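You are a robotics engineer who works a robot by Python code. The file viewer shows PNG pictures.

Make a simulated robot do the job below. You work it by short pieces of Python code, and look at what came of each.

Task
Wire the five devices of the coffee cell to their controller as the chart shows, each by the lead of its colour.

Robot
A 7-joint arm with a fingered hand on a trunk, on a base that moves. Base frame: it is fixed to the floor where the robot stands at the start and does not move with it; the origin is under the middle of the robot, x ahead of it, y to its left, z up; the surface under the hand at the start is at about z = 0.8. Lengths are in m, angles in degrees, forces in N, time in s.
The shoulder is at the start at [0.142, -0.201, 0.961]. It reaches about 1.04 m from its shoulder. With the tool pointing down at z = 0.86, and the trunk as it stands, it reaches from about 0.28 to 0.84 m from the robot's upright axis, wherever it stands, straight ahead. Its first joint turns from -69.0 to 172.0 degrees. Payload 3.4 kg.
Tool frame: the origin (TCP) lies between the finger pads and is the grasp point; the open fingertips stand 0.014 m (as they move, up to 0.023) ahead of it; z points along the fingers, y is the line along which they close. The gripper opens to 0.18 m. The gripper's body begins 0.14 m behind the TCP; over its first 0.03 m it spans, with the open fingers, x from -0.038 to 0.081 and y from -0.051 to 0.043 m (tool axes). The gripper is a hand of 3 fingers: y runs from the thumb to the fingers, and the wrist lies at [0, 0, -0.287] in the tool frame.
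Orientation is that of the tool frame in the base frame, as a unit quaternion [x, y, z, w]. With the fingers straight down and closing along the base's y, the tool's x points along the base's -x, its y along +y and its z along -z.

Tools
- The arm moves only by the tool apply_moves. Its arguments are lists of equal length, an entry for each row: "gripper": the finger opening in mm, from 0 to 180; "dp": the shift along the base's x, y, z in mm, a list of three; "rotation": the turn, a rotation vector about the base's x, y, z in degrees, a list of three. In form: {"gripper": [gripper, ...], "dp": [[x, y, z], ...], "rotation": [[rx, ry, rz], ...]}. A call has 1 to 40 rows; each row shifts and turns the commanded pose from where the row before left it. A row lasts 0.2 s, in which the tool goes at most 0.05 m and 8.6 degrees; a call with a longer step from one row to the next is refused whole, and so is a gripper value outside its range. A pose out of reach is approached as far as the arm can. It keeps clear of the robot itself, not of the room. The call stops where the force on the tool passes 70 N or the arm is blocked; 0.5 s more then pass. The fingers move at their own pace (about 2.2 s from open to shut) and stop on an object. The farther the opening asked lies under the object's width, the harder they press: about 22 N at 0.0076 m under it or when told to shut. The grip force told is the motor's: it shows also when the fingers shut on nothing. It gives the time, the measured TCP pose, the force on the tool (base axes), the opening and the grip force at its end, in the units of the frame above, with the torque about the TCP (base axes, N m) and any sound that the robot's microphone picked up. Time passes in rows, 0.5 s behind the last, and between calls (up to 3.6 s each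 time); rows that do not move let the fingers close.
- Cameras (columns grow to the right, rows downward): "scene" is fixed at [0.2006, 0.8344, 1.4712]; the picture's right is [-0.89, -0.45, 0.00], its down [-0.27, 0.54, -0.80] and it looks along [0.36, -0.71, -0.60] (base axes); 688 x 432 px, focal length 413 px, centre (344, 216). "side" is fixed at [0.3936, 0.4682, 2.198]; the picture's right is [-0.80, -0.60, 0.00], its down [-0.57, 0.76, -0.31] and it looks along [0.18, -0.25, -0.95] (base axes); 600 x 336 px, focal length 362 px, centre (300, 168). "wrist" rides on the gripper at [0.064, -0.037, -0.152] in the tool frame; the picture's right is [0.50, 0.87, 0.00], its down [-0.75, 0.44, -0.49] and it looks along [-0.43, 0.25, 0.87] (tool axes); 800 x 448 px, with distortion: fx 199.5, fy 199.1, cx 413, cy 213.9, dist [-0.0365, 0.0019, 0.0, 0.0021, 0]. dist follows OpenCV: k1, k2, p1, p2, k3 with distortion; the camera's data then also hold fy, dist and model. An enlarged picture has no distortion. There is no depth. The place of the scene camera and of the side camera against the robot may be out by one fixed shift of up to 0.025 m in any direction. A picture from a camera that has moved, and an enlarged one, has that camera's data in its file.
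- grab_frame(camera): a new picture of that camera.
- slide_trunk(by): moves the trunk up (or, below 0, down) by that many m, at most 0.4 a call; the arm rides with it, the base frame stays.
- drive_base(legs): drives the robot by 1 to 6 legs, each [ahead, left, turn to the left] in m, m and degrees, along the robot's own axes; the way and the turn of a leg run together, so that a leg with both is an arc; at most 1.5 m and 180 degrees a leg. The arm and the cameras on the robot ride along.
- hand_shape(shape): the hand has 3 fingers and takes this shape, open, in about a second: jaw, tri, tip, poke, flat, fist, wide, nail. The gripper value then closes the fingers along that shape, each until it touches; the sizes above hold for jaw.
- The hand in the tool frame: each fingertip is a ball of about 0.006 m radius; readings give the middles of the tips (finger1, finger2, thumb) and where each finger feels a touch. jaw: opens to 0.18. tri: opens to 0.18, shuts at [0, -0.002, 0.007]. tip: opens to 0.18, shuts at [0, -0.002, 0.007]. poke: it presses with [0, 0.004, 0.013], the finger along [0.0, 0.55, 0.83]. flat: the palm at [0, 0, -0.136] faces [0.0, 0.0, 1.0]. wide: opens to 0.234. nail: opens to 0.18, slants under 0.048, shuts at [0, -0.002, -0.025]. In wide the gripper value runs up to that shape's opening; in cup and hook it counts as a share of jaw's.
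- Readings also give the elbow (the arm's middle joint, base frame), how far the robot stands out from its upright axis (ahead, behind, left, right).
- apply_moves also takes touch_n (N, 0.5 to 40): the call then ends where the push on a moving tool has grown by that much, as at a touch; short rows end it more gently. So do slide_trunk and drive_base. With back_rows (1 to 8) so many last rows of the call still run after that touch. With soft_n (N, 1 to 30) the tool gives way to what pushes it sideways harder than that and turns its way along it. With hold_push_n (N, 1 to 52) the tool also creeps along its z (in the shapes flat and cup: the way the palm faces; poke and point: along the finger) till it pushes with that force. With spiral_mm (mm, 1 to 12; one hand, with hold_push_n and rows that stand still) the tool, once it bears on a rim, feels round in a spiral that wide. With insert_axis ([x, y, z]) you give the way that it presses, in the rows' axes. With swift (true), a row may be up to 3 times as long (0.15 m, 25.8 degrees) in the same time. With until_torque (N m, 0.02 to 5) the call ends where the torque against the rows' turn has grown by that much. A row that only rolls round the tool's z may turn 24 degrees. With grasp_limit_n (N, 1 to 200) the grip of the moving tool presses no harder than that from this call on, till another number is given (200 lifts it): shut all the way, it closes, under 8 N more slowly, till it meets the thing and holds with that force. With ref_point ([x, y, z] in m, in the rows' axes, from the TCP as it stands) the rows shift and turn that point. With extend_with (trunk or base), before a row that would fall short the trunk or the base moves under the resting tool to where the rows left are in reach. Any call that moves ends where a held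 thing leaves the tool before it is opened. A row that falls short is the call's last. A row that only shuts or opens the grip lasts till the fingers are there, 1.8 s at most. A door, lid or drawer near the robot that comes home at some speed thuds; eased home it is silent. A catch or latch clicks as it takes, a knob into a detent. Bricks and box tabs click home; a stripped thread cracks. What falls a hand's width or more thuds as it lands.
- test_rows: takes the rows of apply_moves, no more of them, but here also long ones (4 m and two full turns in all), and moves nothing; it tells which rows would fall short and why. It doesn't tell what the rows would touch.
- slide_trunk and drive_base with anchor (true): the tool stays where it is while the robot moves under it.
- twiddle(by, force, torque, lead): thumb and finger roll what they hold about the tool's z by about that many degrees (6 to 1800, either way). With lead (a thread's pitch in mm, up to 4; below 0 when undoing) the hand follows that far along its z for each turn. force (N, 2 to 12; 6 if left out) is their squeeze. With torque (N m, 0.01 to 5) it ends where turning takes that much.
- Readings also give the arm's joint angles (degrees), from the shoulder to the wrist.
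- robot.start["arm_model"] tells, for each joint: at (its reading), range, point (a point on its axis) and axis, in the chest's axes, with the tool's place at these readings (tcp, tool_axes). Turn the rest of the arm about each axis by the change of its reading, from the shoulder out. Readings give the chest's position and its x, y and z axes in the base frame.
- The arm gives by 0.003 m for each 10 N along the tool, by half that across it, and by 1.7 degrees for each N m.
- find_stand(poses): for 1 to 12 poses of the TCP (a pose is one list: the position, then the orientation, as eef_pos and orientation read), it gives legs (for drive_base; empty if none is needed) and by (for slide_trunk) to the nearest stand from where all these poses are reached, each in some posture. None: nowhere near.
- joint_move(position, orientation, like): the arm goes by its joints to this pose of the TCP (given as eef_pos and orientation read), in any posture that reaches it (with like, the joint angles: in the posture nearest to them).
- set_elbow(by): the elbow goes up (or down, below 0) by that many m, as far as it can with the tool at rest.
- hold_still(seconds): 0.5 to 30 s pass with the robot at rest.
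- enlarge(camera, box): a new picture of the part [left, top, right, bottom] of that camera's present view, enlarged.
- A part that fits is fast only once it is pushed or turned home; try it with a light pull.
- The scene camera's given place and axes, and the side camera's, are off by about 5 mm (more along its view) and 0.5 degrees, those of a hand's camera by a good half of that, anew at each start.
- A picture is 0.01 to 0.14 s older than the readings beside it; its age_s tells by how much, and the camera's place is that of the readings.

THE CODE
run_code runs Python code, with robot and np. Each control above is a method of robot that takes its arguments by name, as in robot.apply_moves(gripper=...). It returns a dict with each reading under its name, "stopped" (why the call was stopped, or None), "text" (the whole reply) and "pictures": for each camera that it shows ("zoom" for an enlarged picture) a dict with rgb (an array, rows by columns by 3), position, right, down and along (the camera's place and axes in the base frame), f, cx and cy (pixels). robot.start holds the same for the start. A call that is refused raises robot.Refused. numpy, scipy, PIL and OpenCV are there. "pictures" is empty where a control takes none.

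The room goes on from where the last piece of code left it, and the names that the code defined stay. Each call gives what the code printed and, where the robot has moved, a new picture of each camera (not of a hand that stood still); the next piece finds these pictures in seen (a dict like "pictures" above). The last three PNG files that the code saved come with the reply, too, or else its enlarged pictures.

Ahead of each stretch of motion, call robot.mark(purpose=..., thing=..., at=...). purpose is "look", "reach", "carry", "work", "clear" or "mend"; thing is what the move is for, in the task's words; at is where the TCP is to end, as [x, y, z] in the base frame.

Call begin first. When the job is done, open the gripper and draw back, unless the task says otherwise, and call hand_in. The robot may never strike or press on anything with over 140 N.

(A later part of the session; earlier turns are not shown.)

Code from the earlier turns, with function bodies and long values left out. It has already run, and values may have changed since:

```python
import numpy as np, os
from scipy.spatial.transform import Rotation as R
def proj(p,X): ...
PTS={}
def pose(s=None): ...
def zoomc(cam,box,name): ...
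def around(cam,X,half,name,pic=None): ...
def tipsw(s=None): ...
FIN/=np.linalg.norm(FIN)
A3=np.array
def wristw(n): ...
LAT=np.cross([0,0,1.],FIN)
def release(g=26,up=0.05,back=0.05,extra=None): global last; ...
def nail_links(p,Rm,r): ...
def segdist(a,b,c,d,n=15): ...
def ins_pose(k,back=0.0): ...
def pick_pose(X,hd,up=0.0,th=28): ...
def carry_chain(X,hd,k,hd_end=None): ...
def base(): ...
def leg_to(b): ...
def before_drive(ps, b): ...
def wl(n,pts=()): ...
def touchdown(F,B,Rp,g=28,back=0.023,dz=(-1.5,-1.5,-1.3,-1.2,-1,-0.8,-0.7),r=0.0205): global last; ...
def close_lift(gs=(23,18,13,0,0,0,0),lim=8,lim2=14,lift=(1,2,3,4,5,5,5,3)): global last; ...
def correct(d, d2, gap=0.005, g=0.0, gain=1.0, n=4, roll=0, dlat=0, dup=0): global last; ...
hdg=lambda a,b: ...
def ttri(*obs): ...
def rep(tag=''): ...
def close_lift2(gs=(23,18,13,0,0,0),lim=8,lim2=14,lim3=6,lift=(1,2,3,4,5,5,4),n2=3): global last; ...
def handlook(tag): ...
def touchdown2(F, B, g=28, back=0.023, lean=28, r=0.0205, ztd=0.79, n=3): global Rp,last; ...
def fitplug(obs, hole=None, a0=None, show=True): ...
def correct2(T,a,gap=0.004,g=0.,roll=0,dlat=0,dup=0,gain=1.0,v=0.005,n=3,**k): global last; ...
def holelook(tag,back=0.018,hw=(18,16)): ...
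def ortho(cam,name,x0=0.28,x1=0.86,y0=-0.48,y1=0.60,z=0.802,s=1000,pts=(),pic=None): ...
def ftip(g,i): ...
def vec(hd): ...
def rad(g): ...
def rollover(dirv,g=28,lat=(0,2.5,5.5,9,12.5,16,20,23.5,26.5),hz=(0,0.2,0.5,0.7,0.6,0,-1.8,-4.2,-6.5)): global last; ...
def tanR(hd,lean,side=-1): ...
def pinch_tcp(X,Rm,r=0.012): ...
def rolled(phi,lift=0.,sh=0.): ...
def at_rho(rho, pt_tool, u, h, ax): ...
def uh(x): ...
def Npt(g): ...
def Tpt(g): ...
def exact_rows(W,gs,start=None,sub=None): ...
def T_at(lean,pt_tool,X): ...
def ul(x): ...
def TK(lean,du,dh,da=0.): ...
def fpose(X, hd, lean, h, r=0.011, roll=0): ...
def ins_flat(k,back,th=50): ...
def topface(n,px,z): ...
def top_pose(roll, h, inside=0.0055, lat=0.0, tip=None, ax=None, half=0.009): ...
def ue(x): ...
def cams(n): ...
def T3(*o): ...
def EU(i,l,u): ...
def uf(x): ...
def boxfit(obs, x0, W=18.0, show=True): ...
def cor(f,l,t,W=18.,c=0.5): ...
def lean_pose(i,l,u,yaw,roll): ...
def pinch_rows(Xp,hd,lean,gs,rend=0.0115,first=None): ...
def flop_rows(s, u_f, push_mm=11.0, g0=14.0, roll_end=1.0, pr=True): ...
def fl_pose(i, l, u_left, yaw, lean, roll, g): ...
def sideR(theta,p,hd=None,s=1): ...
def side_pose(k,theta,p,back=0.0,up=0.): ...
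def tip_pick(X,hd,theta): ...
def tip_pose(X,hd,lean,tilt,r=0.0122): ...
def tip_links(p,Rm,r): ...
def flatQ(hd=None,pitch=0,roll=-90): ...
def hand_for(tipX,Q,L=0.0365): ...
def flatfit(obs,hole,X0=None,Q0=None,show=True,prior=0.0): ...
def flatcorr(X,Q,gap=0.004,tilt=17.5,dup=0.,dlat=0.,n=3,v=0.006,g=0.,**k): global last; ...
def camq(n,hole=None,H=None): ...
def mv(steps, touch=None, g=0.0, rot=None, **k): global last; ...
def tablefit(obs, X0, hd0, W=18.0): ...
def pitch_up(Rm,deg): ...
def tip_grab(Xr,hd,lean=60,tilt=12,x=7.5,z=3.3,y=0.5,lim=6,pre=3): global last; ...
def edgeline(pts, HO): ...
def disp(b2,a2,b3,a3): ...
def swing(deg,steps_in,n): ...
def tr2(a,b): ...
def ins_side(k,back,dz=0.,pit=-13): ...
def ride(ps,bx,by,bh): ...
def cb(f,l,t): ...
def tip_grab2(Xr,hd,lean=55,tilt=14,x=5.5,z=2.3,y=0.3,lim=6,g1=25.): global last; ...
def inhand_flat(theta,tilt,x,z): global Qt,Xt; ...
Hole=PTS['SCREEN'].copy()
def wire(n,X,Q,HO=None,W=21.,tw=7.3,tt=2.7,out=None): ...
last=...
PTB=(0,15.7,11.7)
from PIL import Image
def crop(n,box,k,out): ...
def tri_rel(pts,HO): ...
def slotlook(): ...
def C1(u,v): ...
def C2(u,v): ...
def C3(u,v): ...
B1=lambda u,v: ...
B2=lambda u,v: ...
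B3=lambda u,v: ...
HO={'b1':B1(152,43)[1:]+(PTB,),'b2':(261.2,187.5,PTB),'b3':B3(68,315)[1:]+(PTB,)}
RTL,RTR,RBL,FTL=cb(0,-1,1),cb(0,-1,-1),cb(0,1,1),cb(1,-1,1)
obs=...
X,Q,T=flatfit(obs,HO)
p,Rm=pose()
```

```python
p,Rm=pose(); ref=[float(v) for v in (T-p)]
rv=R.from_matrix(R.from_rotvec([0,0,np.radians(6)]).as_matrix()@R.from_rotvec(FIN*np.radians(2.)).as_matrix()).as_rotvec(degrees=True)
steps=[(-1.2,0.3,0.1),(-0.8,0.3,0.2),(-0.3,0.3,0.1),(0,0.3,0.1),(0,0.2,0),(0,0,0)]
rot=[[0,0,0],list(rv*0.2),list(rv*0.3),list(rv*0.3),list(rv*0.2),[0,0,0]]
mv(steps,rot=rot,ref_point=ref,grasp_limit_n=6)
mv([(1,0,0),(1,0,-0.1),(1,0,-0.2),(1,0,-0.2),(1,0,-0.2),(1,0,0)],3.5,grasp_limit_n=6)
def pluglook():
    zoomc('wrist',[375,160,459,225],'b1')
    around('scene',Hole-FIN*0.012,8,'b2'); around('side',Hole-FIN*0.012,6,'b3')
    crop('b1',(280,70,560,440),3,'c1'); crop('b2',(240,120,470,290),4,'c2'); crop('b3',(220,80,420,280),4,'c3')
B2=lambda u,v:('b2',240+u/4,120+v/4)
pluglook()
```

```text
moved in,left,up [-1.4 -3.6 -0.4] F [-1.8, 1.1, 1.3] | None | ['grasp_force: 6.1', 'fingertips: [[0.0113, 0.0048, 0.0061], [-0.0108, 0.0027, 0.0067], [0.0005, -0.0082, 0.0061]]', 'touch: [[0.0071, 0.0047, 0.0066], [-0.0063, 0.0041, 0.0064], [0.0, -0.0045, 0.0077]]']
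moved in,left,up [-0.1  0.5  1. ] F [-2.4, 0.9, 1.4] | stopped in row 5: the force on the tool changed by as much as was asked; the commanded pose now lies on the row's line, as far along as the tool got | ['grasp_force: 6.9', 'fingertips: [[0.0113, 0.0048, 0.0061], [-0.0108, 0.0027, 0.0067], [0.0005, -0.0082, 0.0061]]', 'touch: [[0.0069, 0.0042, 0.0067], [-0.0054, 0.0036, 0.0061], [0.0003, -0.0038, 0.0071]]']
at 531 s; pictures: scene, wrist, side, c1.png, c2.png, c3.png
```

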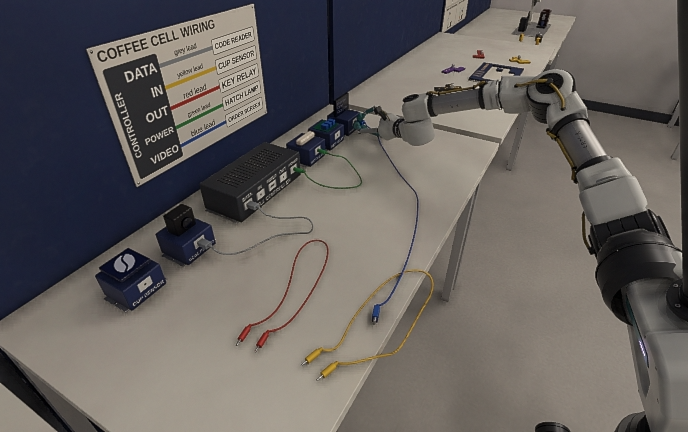

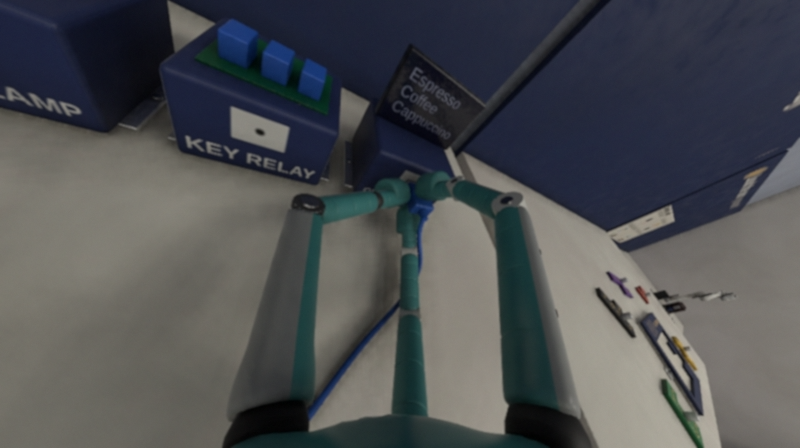

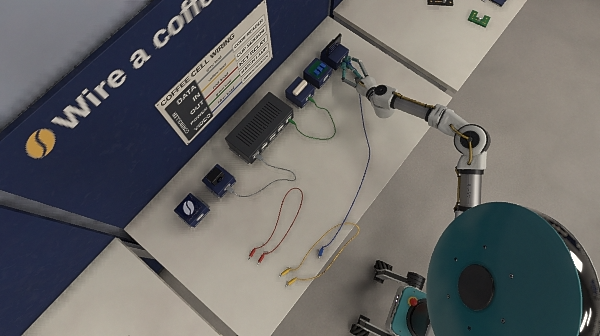

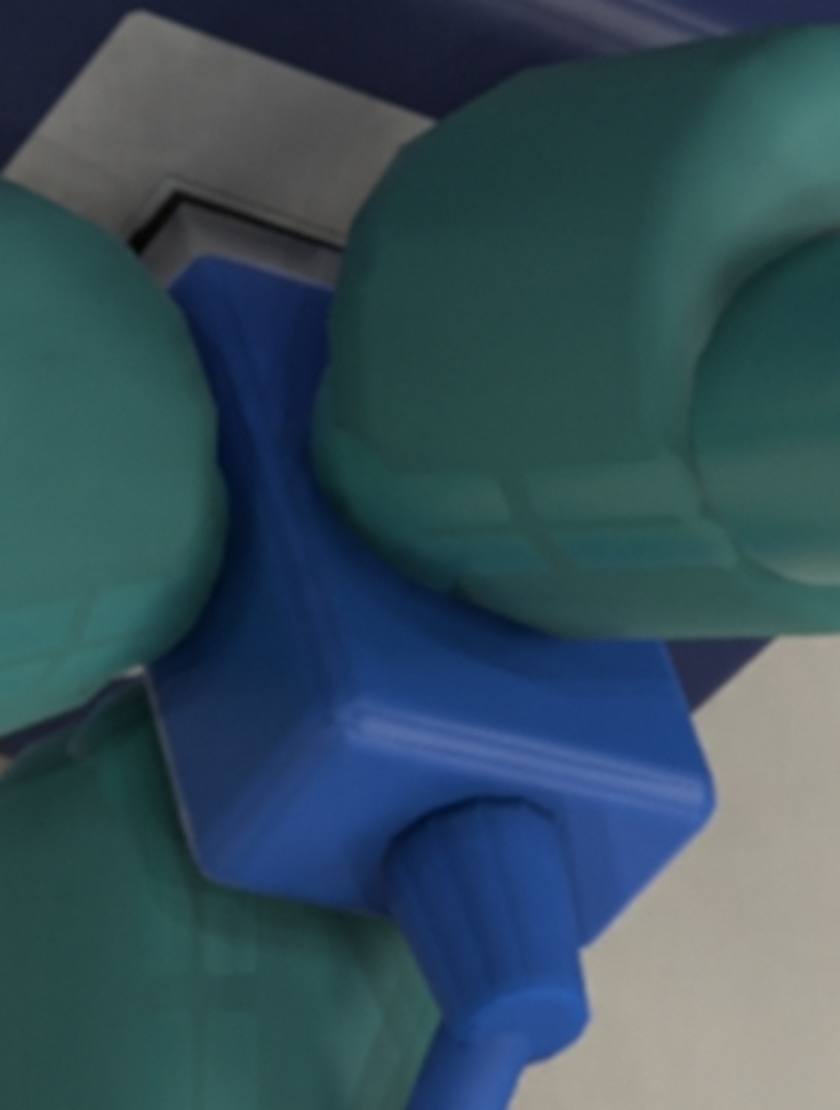

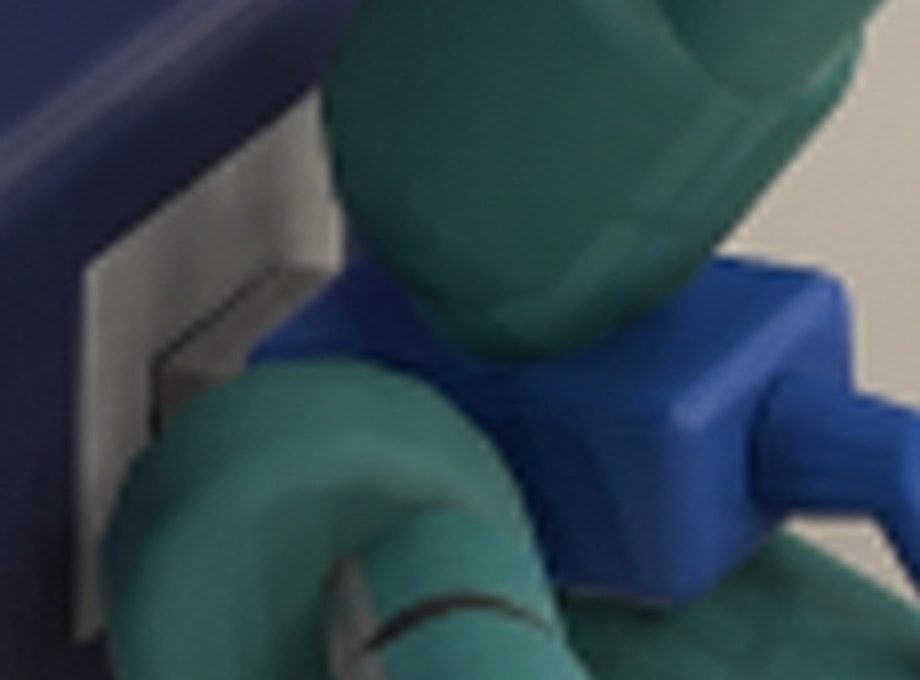

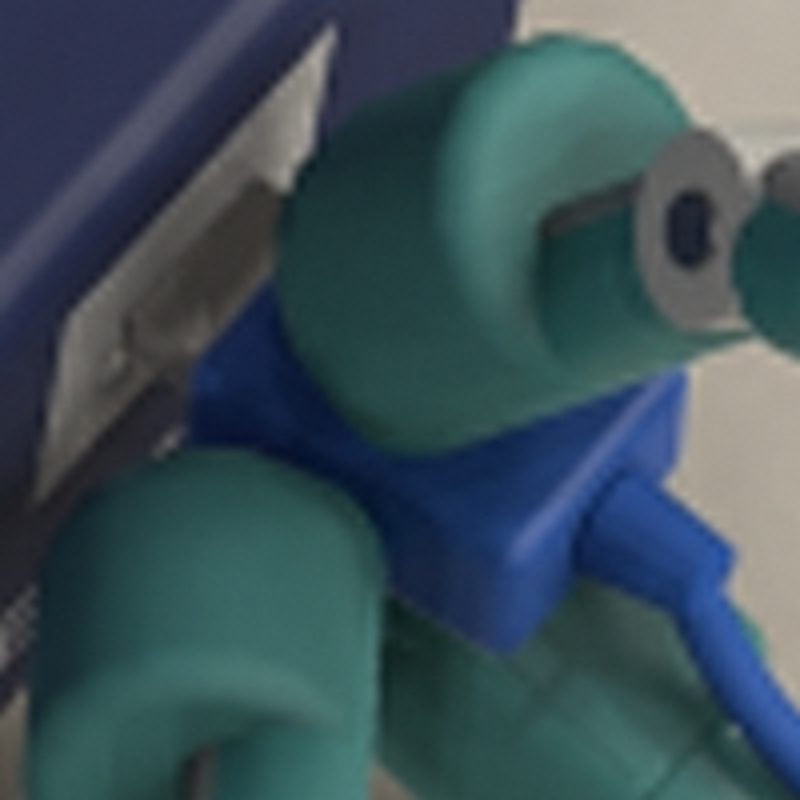

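```python
around('scene',PTS['VIDEO'],10,'d1'); around('scene',A3([0.37,0.33,0.808]),18,'d2'); around('side',A3([0.37,0.33,0.808]),12,'d3')
crop('d1',(244,116,444,316),4,'c1')
crop('d2',(194,66,494,366),3,'c2'); crop('d3',(200,68,400,268),4,'c3')
HO={'b1':B1(138,10)[1:]+(PTB,),'b2':B2(85,270)[1:]+(PTB,),'b3':B3(68,315)[1:]+(PTB,)}
obs=[B1(345,717)+(RTL,),B1(710,797)+(RTR,),B1(207,872)+(RBL,),B1(205,262)+(FTL,),
     B2(680,416)+(RTL,),B2(838,282)+(RTR,),B2(678,600)+(RBL,),
     B3(512,562)+(RTL,),B3(682,372)+(RTR,),B3(503,650)+(RBL,),B3(195,368)+(FTL,)]
X,Q,T=flatfit(obs,HO)
```

```text
tip in,left,up [1.9 0.4 1. ] yaw 1.0 pitch -3.3 roll -90.6 rms 0.35 | moved in hand [ 0.3 -1.  -1.7] [ -4.1 -11.   -7.5]
res [0.5 0.2 1.3 0.3 0.9 0.7 0.6 0.2 0.6 0.2 0.5]
at 531 s; pictures: c1.png, c2.png, c3.png
```

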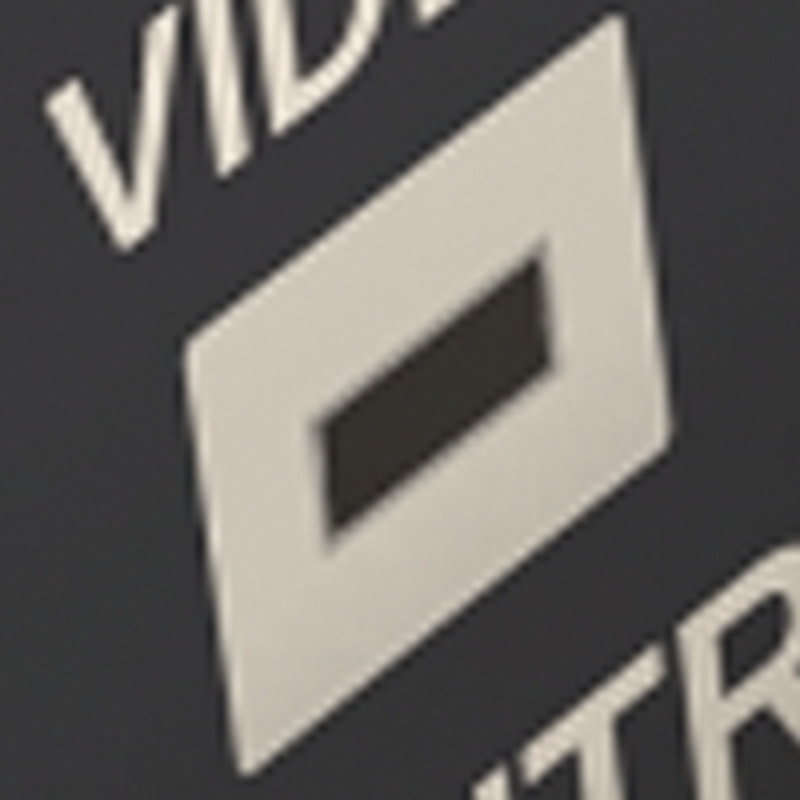

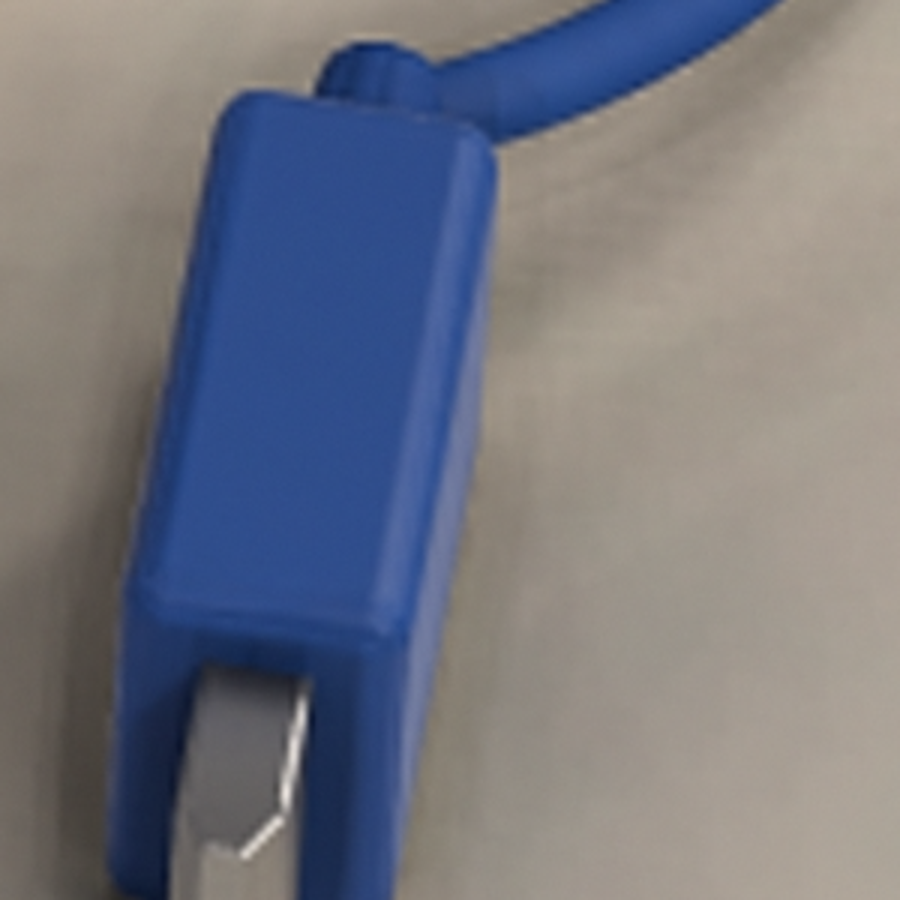

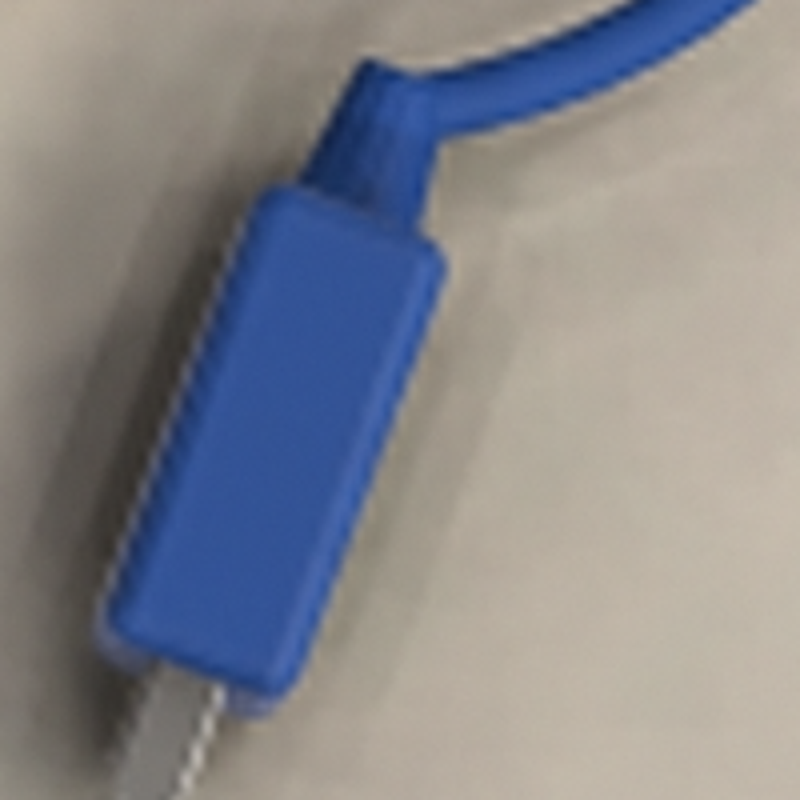

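```python
crop('d2',(214,256,364,432),5,'c2'); crop('d3',(190,200,300,336),6,'c3')
```

```text
at 531 s; pictures: c2.png, c3.png
```

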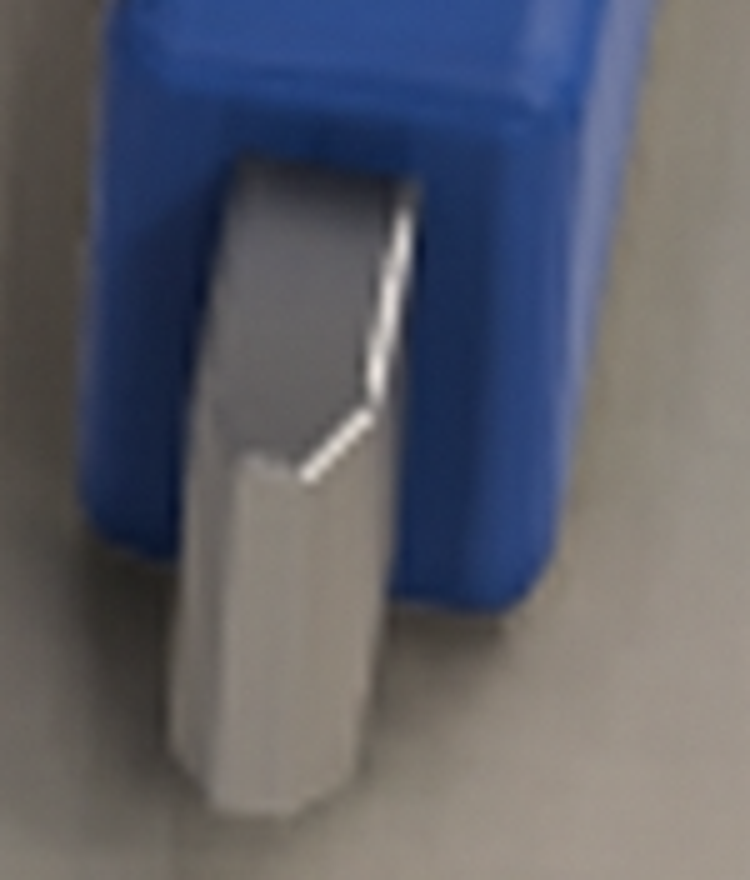

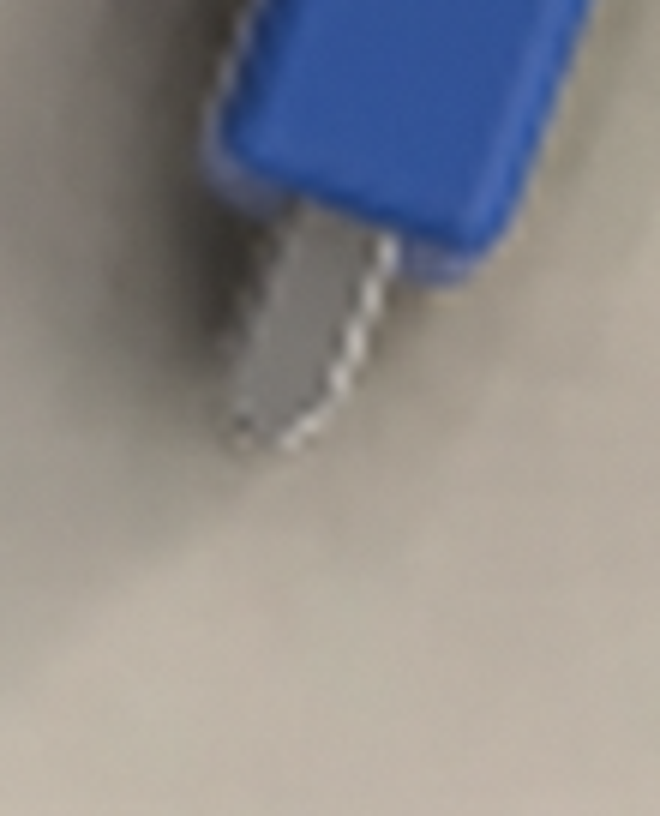

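```python
mv([(0.3,0.2,0.5),(0.7,0.2,0.3),(1,0,0),(1.2,0,0),(1.5,0,-0.2),(1.5,0,-0.3),(1.5,0,-0.3),(1.5,0,-0.2),(1.5,0,0),(1.2,0,0),(1.2,0,0)],14,grasp_limit_n=14)
mv([(0,0,0)],grasp_limit_n=7)
pluglook()
```

```text
moved in,left,up [7.2 2.  0.4] F [-2.6, 3.6, 2.1] | stopped in row 11: the force on the tool changed by as much as was asked; the commanded pose now lies on the row's line, as far along as the tool got | ['grasp_force: 13.7', 'fingertips: [[0.0079, 0.0031, 0.0055], [-0.0082, -0.0026, 0.0044], [0.0007, -0.0004, 0.002]]', 'touch: [[0.0059, 0.0031, 0.01], [-0.006, -0.0003, 0.0089], [-0.0023, 0.0008, 0.0045]]']
moved in,left,up [-0.2 -0.3 -0.1] F [-2.7, 3.7, 1.9] | None | ['mean force: [-3.2, 3.62, 2.61]', 'grasp_force: 7.4', 'fingertips: [[0.0079, 0.0031, 0.0055], [-0.0088, -0.0032, 0.006], [-0.0003, -0.0006, 0.0034]]', 'touch: [[0.0045, 0.0038, 0.0106], -, [-0.0018, -0.0009, 0.0064]]']
at 535 s; pictures: scene, wrist, side, c1.png, c2.png, c3.png
```

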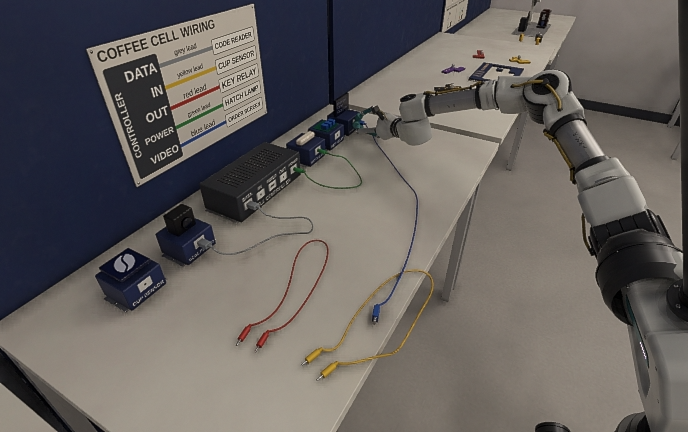

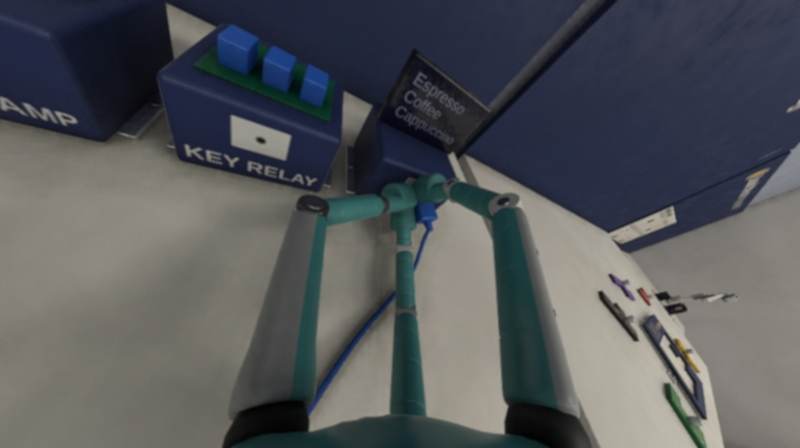

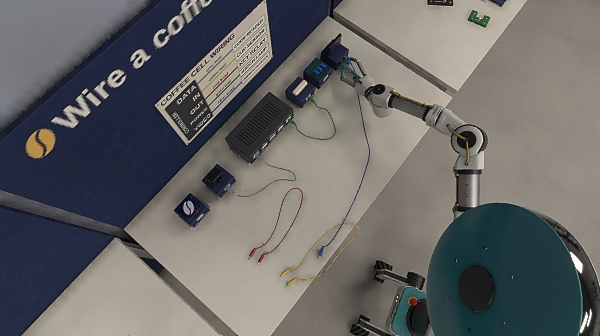

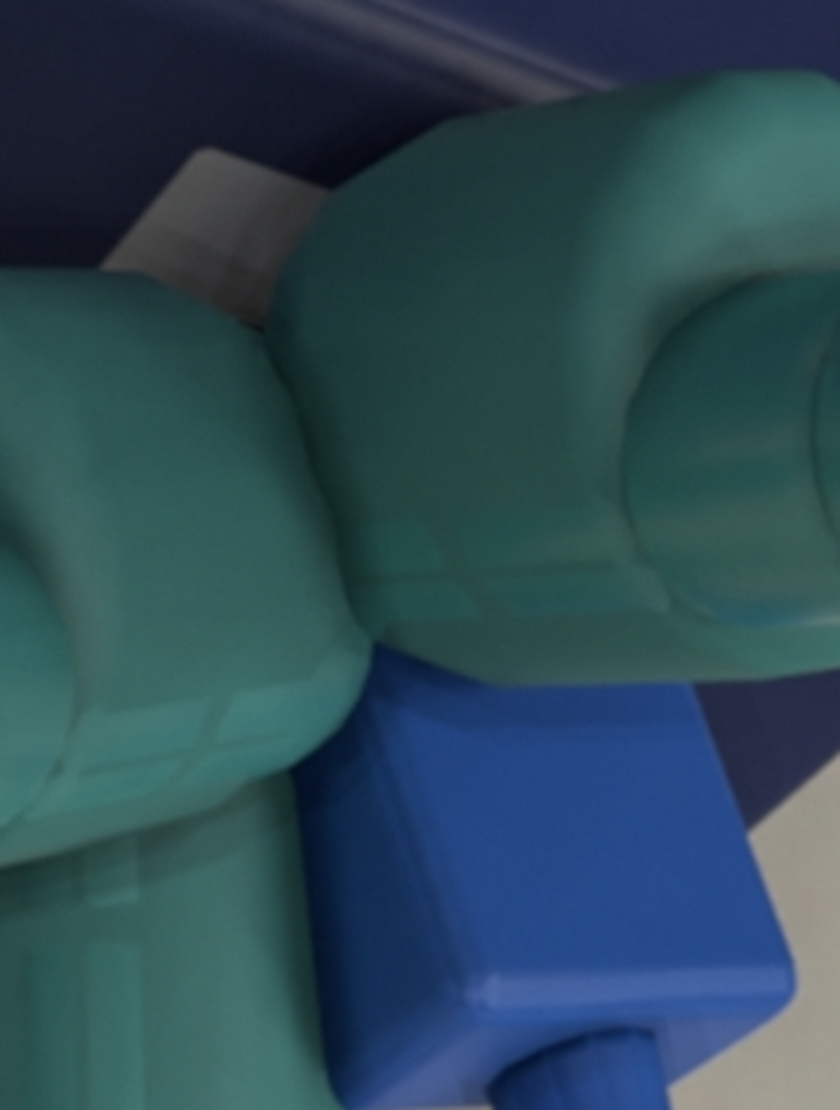

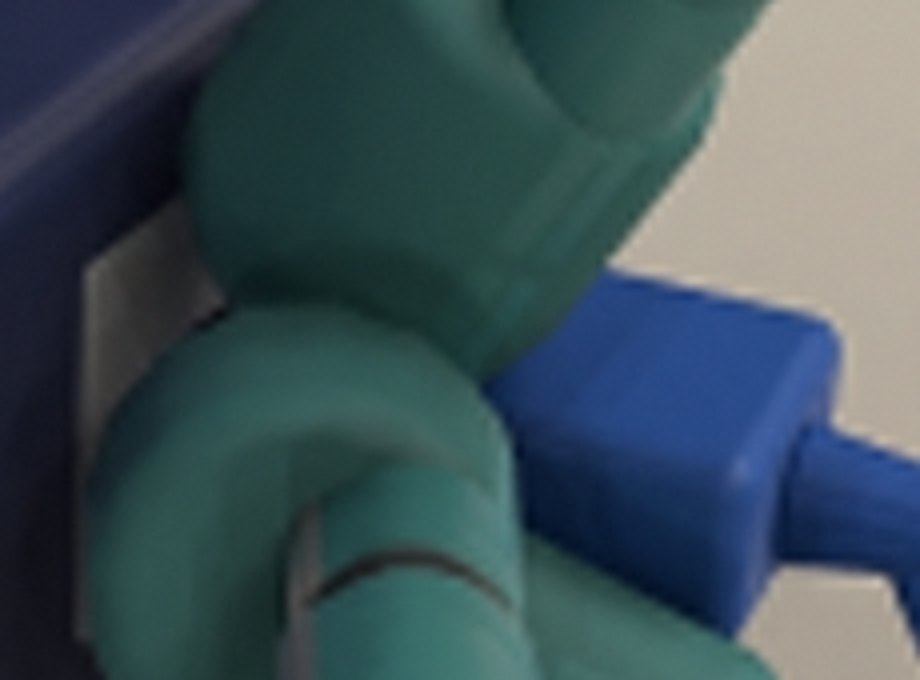

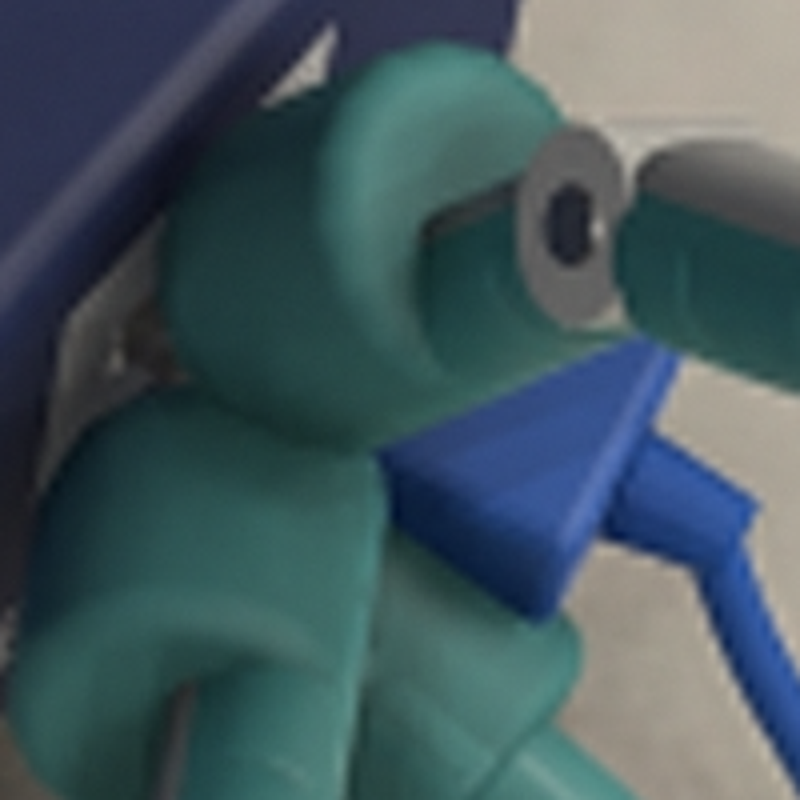

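```python
zoomc('wrist',[375,165,475,245],'b1')
around('scene',Hole-FIN*0.018,8,'b2'); around('side',Hole-FIN*0.018,6,'b3')
print(last['text'])
```

```text
clock: 535.0
eef_pos: [0.7566, -0.3753, 0.8435]
orientation: [0.789, -0.143, 0.574, 0.165]
ft_force: [-2.7, 3.7, 1.9]
mean force: [-3.2, 3.62, 2.61]
moment: [-0.03, -0.03, 0.03]
opening: 0.0081
grasp_force: 7.4
shape: tip
fingertips: [[0.0079, 0.0031, 0.0055], [-0.0088, -0.0032, 0.006], [-0.0003, -0.0006, 0.0034]]
touch: [[0.0045, 0.0038, 0.0106], -, [-0.0018, -0.0009, 0.0064]]
joint angles: [-13.2, 119.3, 9.1, 71.5, -150.2, 24.5, 6.2]
elbow: [0.1879, -0.2149, 1.1011]
joints allow a turn about the tool's z of: [210.0, -210.0]
trunk travel left (down, up): [-0.077, 0.465]
robot x, y, heading: [-0.1984, 0.2496, 11.7]
stands out: [0.823, 0.28, 0.269, 0.825]
chest position: [-0.0729, 0.2723, 0.9701]
chest axes: [[0.8916, 0.1876, -0.4122], [-0.2037, 0.979, 0.0049], [0.4044, 0.0796, 0.9111]]
at 535 s; pictures: b1.png, b2.png, b3.png
```

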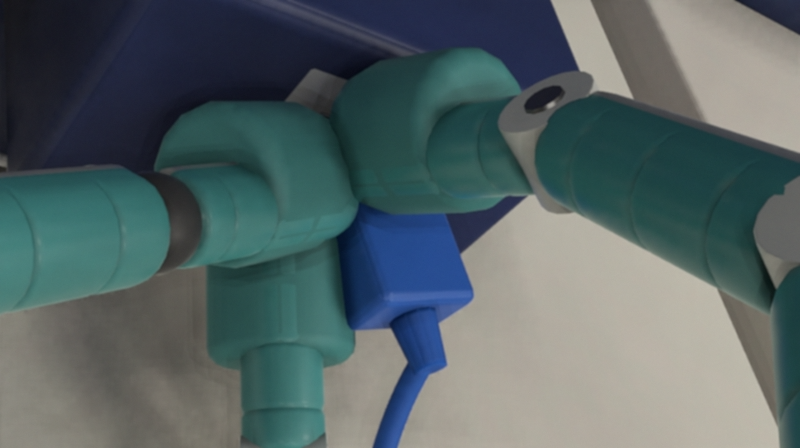

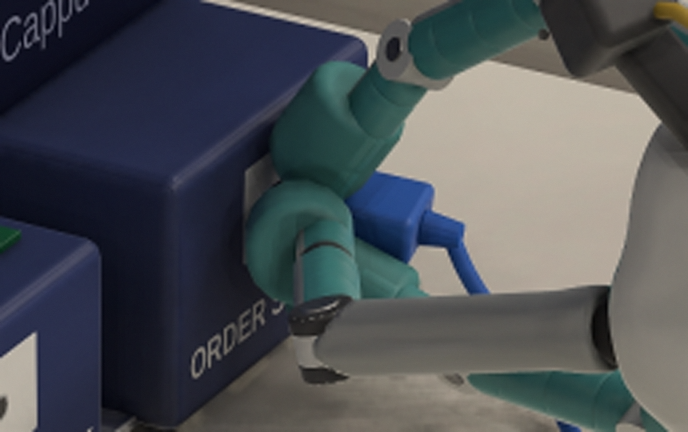

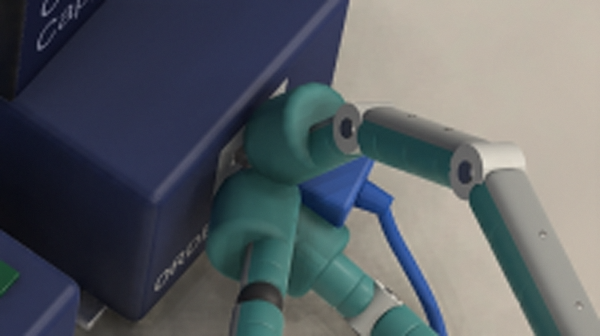

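```python
HO={'b1':(314,69,PTB),'b2':(245,173,PTB),'b3':(221,151,PTB)}
RBR=cb(0,1,-1)
obs=[('b1',387,297,RTL),('b1',472,294,RTR),('b1',353,329,RBL),('b2',409,222,RTL),('b2',432,186,RTR),('b2',407,260,RBL),('b3',346,207,RTL),('b3',375,158,RTR),('b3',340,223,RBL)]
X,Q,T=flatfit(obs,HO,X0=X,Q0=Q)
for t in tipsw(): print((Q.T@(t-X)*1000).round(1))
for m in [(36,0,7),(36,0,-7)]:
    d=X+Q@A3(m)/1000-Hole; print((A3([d@FIN,d@LAT,d[2]])*1000).round(1))
```

```text
tip in,left,up [ 2.9  1.4 -1.2] yaw 12.7 pitch 1.3 roll -88.1 rms 0.47 | moved in hand [ 1.6 -6.5 -5.2] [ 2.9 -4.4 11.7]
res [0.7 0.1 1.2 0.3 0.6 0.5 0.3 1.5 1.4]
[ 17.4 -12.1  11.8]
[16.2  4.7 17.6]
[15.4 -4.4 16.5]
[ 0.9  8.1 -1. ]
[ 4.  -5.5 -1.5]
at 535 s; pictures: none, as the robot has not moved
```

```python
around('scene',PTS['DATA']-FIN*0.012,14,'d1'); around('scene',PTS['CODE']-FIN*0.012,14,'d2'); around('scene',PTS['VIDEO'],10,'d3')
im=np.array(Image.open('d3.png').convert('RGB')).astype(float)[166:266,294:394]
im=np.clip((im-20)*5,0,255).astype(np.uint8); Image.fromarray(im).resize((800,800),Image.BICUBIC).save('d3.png')
```

```text
at 535 s; pictures: d1.png, d2.png, d3.png
```

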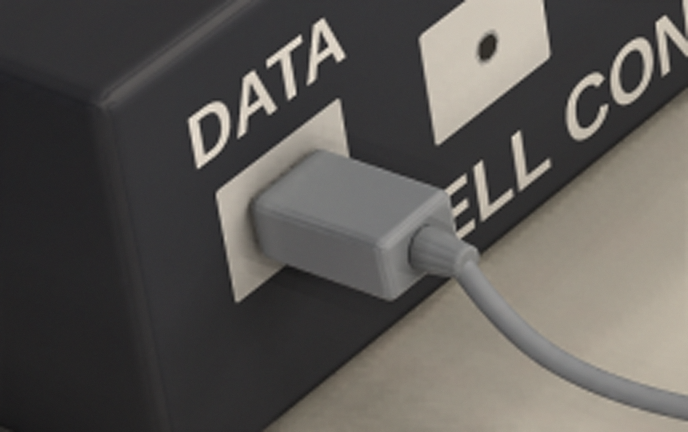

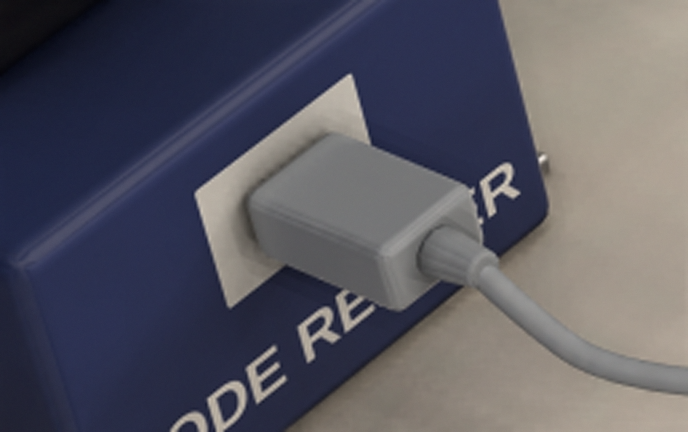

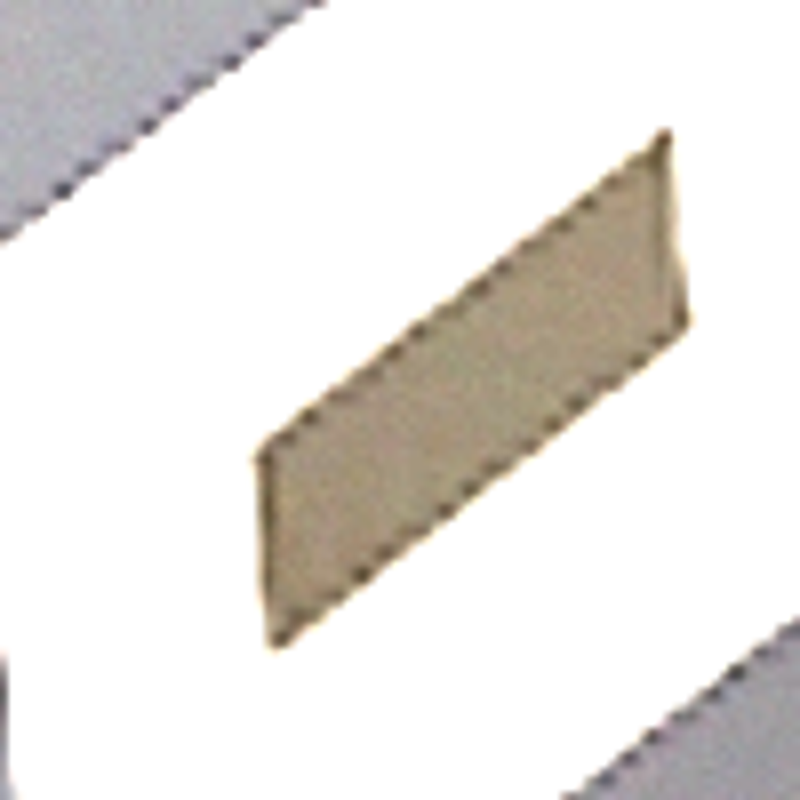

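```python
crop('b1',(290,50,490,390),3,'c1'); crop('b2',(230,140,480,290),4,'c2'); crop('b3',(200,70,410,260),4,'c3')
p,Rm=pose()
print('tool axes in plug frame\n',(Q.T@Rm).round(2)); print('TCP',(Q.T@(p-X)*1000).round(1))
for t in [[0.0045,0.0038,0.0106],[-0.0018,-0.0009,0.0064],[-0.006,-0.0003,0.0089],[0.0059,0.0031,0.01]]: print('touch',(Q.T@(p+Rm@A3(t)-X)*1000).round(1))
```

```text
tool axes in plug frame
 [[ 0.31 -0.57  0.76]
 [-0.95 -0.14  0.29]
 [-0.06 -0.81 -0.58]]
TCP [12.5 -5.7 18. ]
touch [19.9 -7.5  8.5]
touch [17.4 -2.1 15.1]
touch [17.6  2.5 13.4]
touch [20.2 -8.9  9.3]
at 535 s; pictures: c1.png, c2.png, c3.png
```

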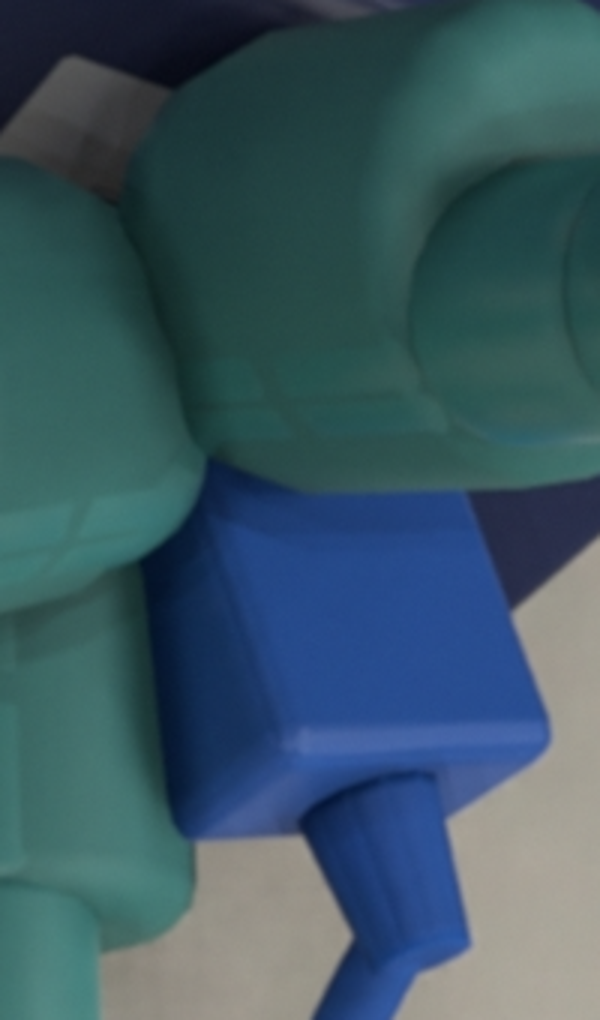

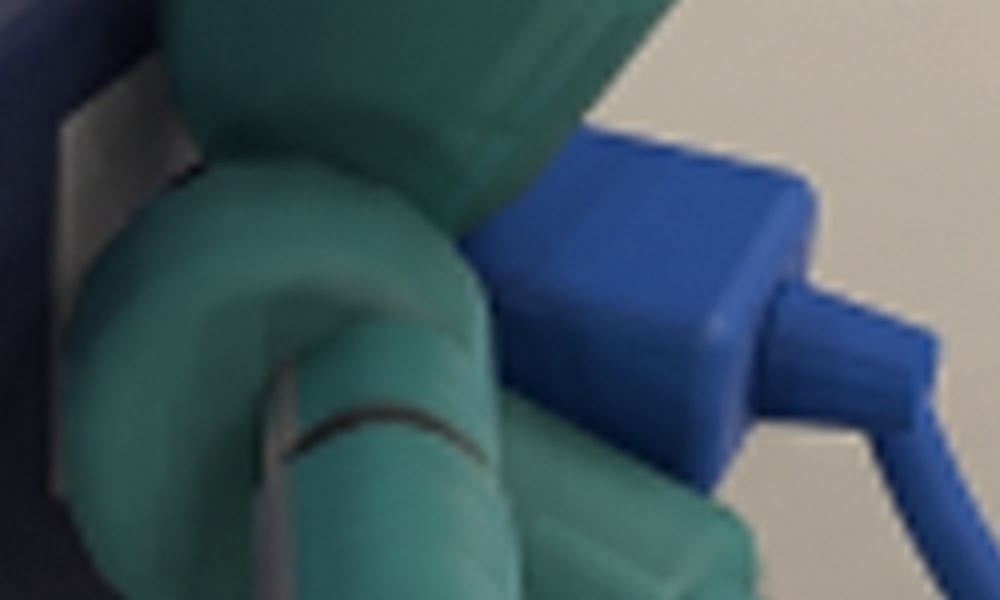

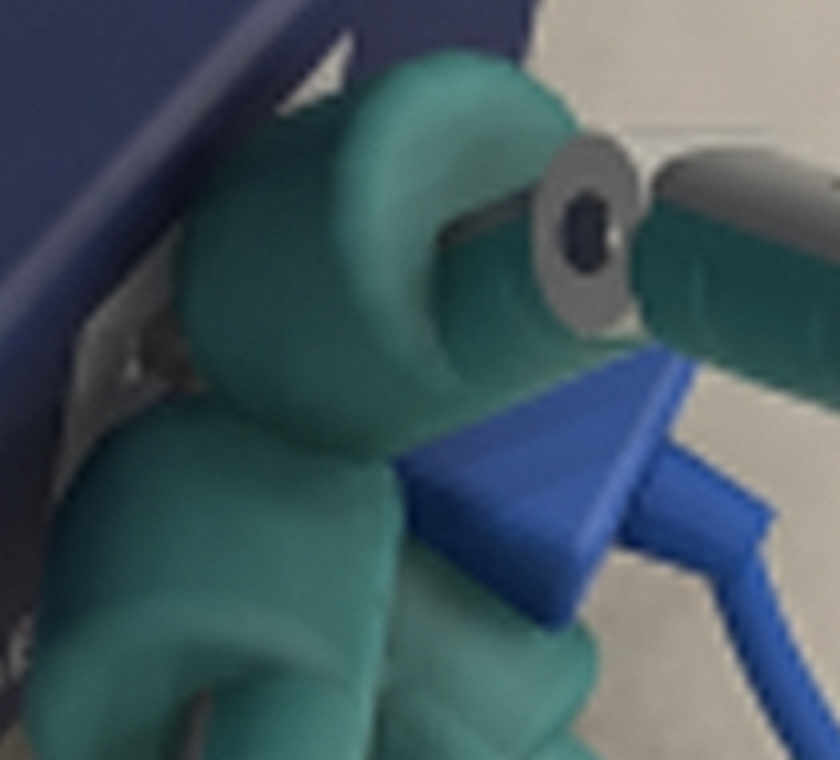

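```python
robot.mark(purpose="mend", thing="blue lead's plug (pinch it anew at the ORDER SCREEN socket)", at=[float(v) for v in pose()[0]+Q@A3([-6,3,-7.5])/1000])
st=[(-1.0,4.2,-1.5),(-3,0,-4),(-2,-1.2,-2),(0,0,0),(0,0,0),(0,0,0)]
last=robot.apply_moves(gripper=[21.,21.,17.,0.,0.,0.],dp=[list(Q@A3(s,float)) for s in st],rotation=[[0,0,0]]*6,grasp_limit_n=4.5); rep()
zoomc('wrist',[375,165,475,245],'b1')
around('scene',Hole-FIN*0.018,8,'b2'); around('side',Hole-FIN*0.018,6,'b3')
```

```text
None [0.7541, -0.3854, 0.839] [-1.0, 2.3, 1.2] ['clock: 536.8', 'opening: 0.0176', 'grasp_force: 4.3', 'fingertips: [[0.0122, 0.0063, 0.0077], [-0.0099, 0.004, 0.0068], [0.0005, -0.014, 0.0054]]', 'touch: [[0.0077, 0.0056, 0.0095], [-0.006, 0.0042, 0.0049], [0.0018, -0.0107, 0.0088]]']
at 537 s; pictures: scene, wrist, side, b1.png, b2.png, b3.png
```

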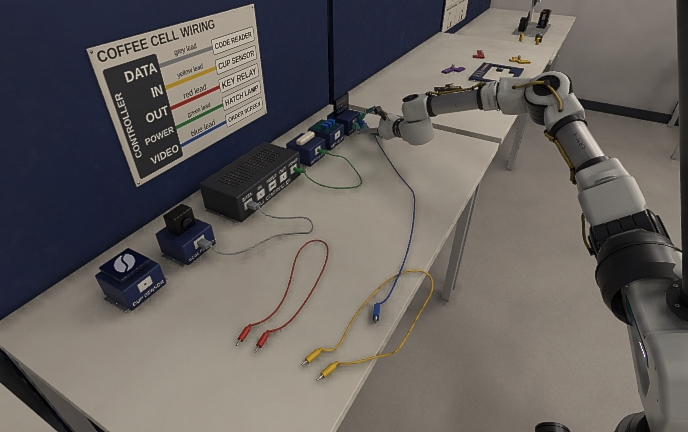

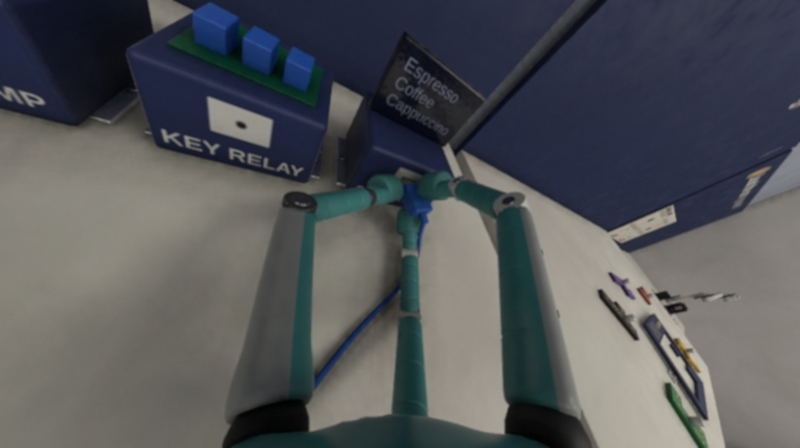

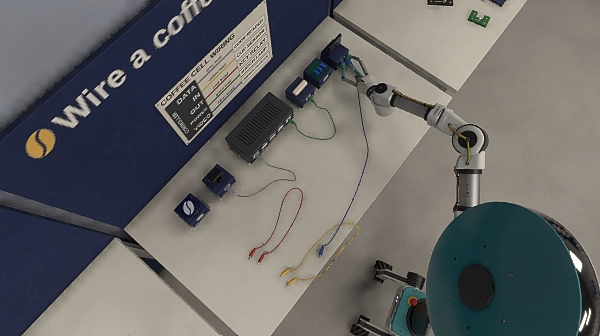

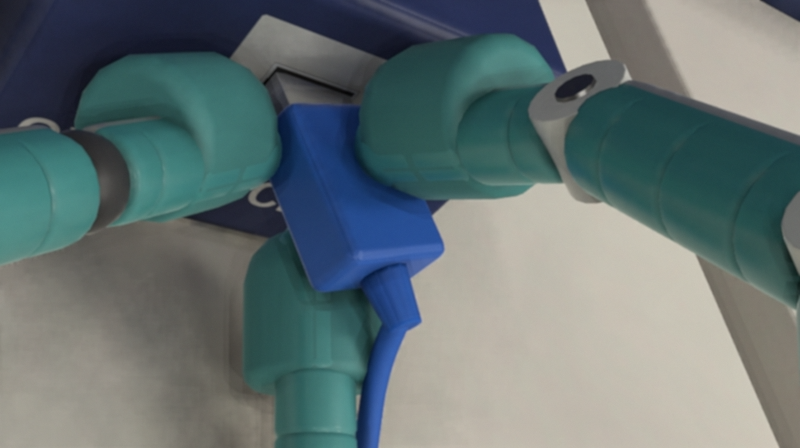

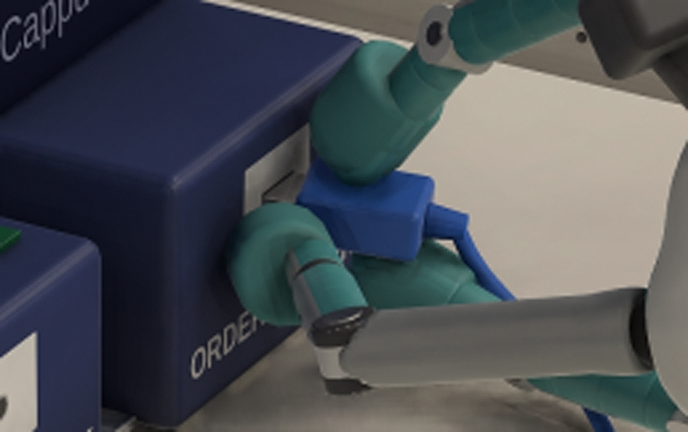

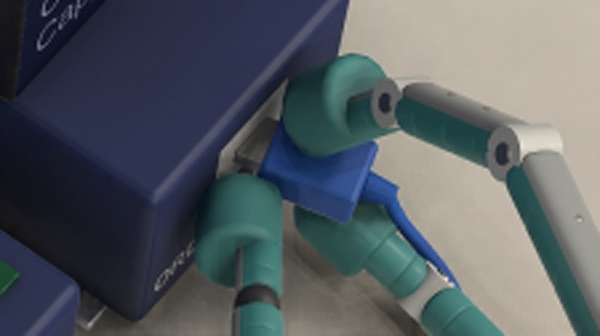

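```python
crop('b1',(220,5,470,345),3,'c1'); crop('b2',(230,120,480,290),4,'c2'); crop('b3',(200,70,410,260),4,'c3')
```

```text
at 537 s; pictures: c1.png, c2.png, c3.png
```

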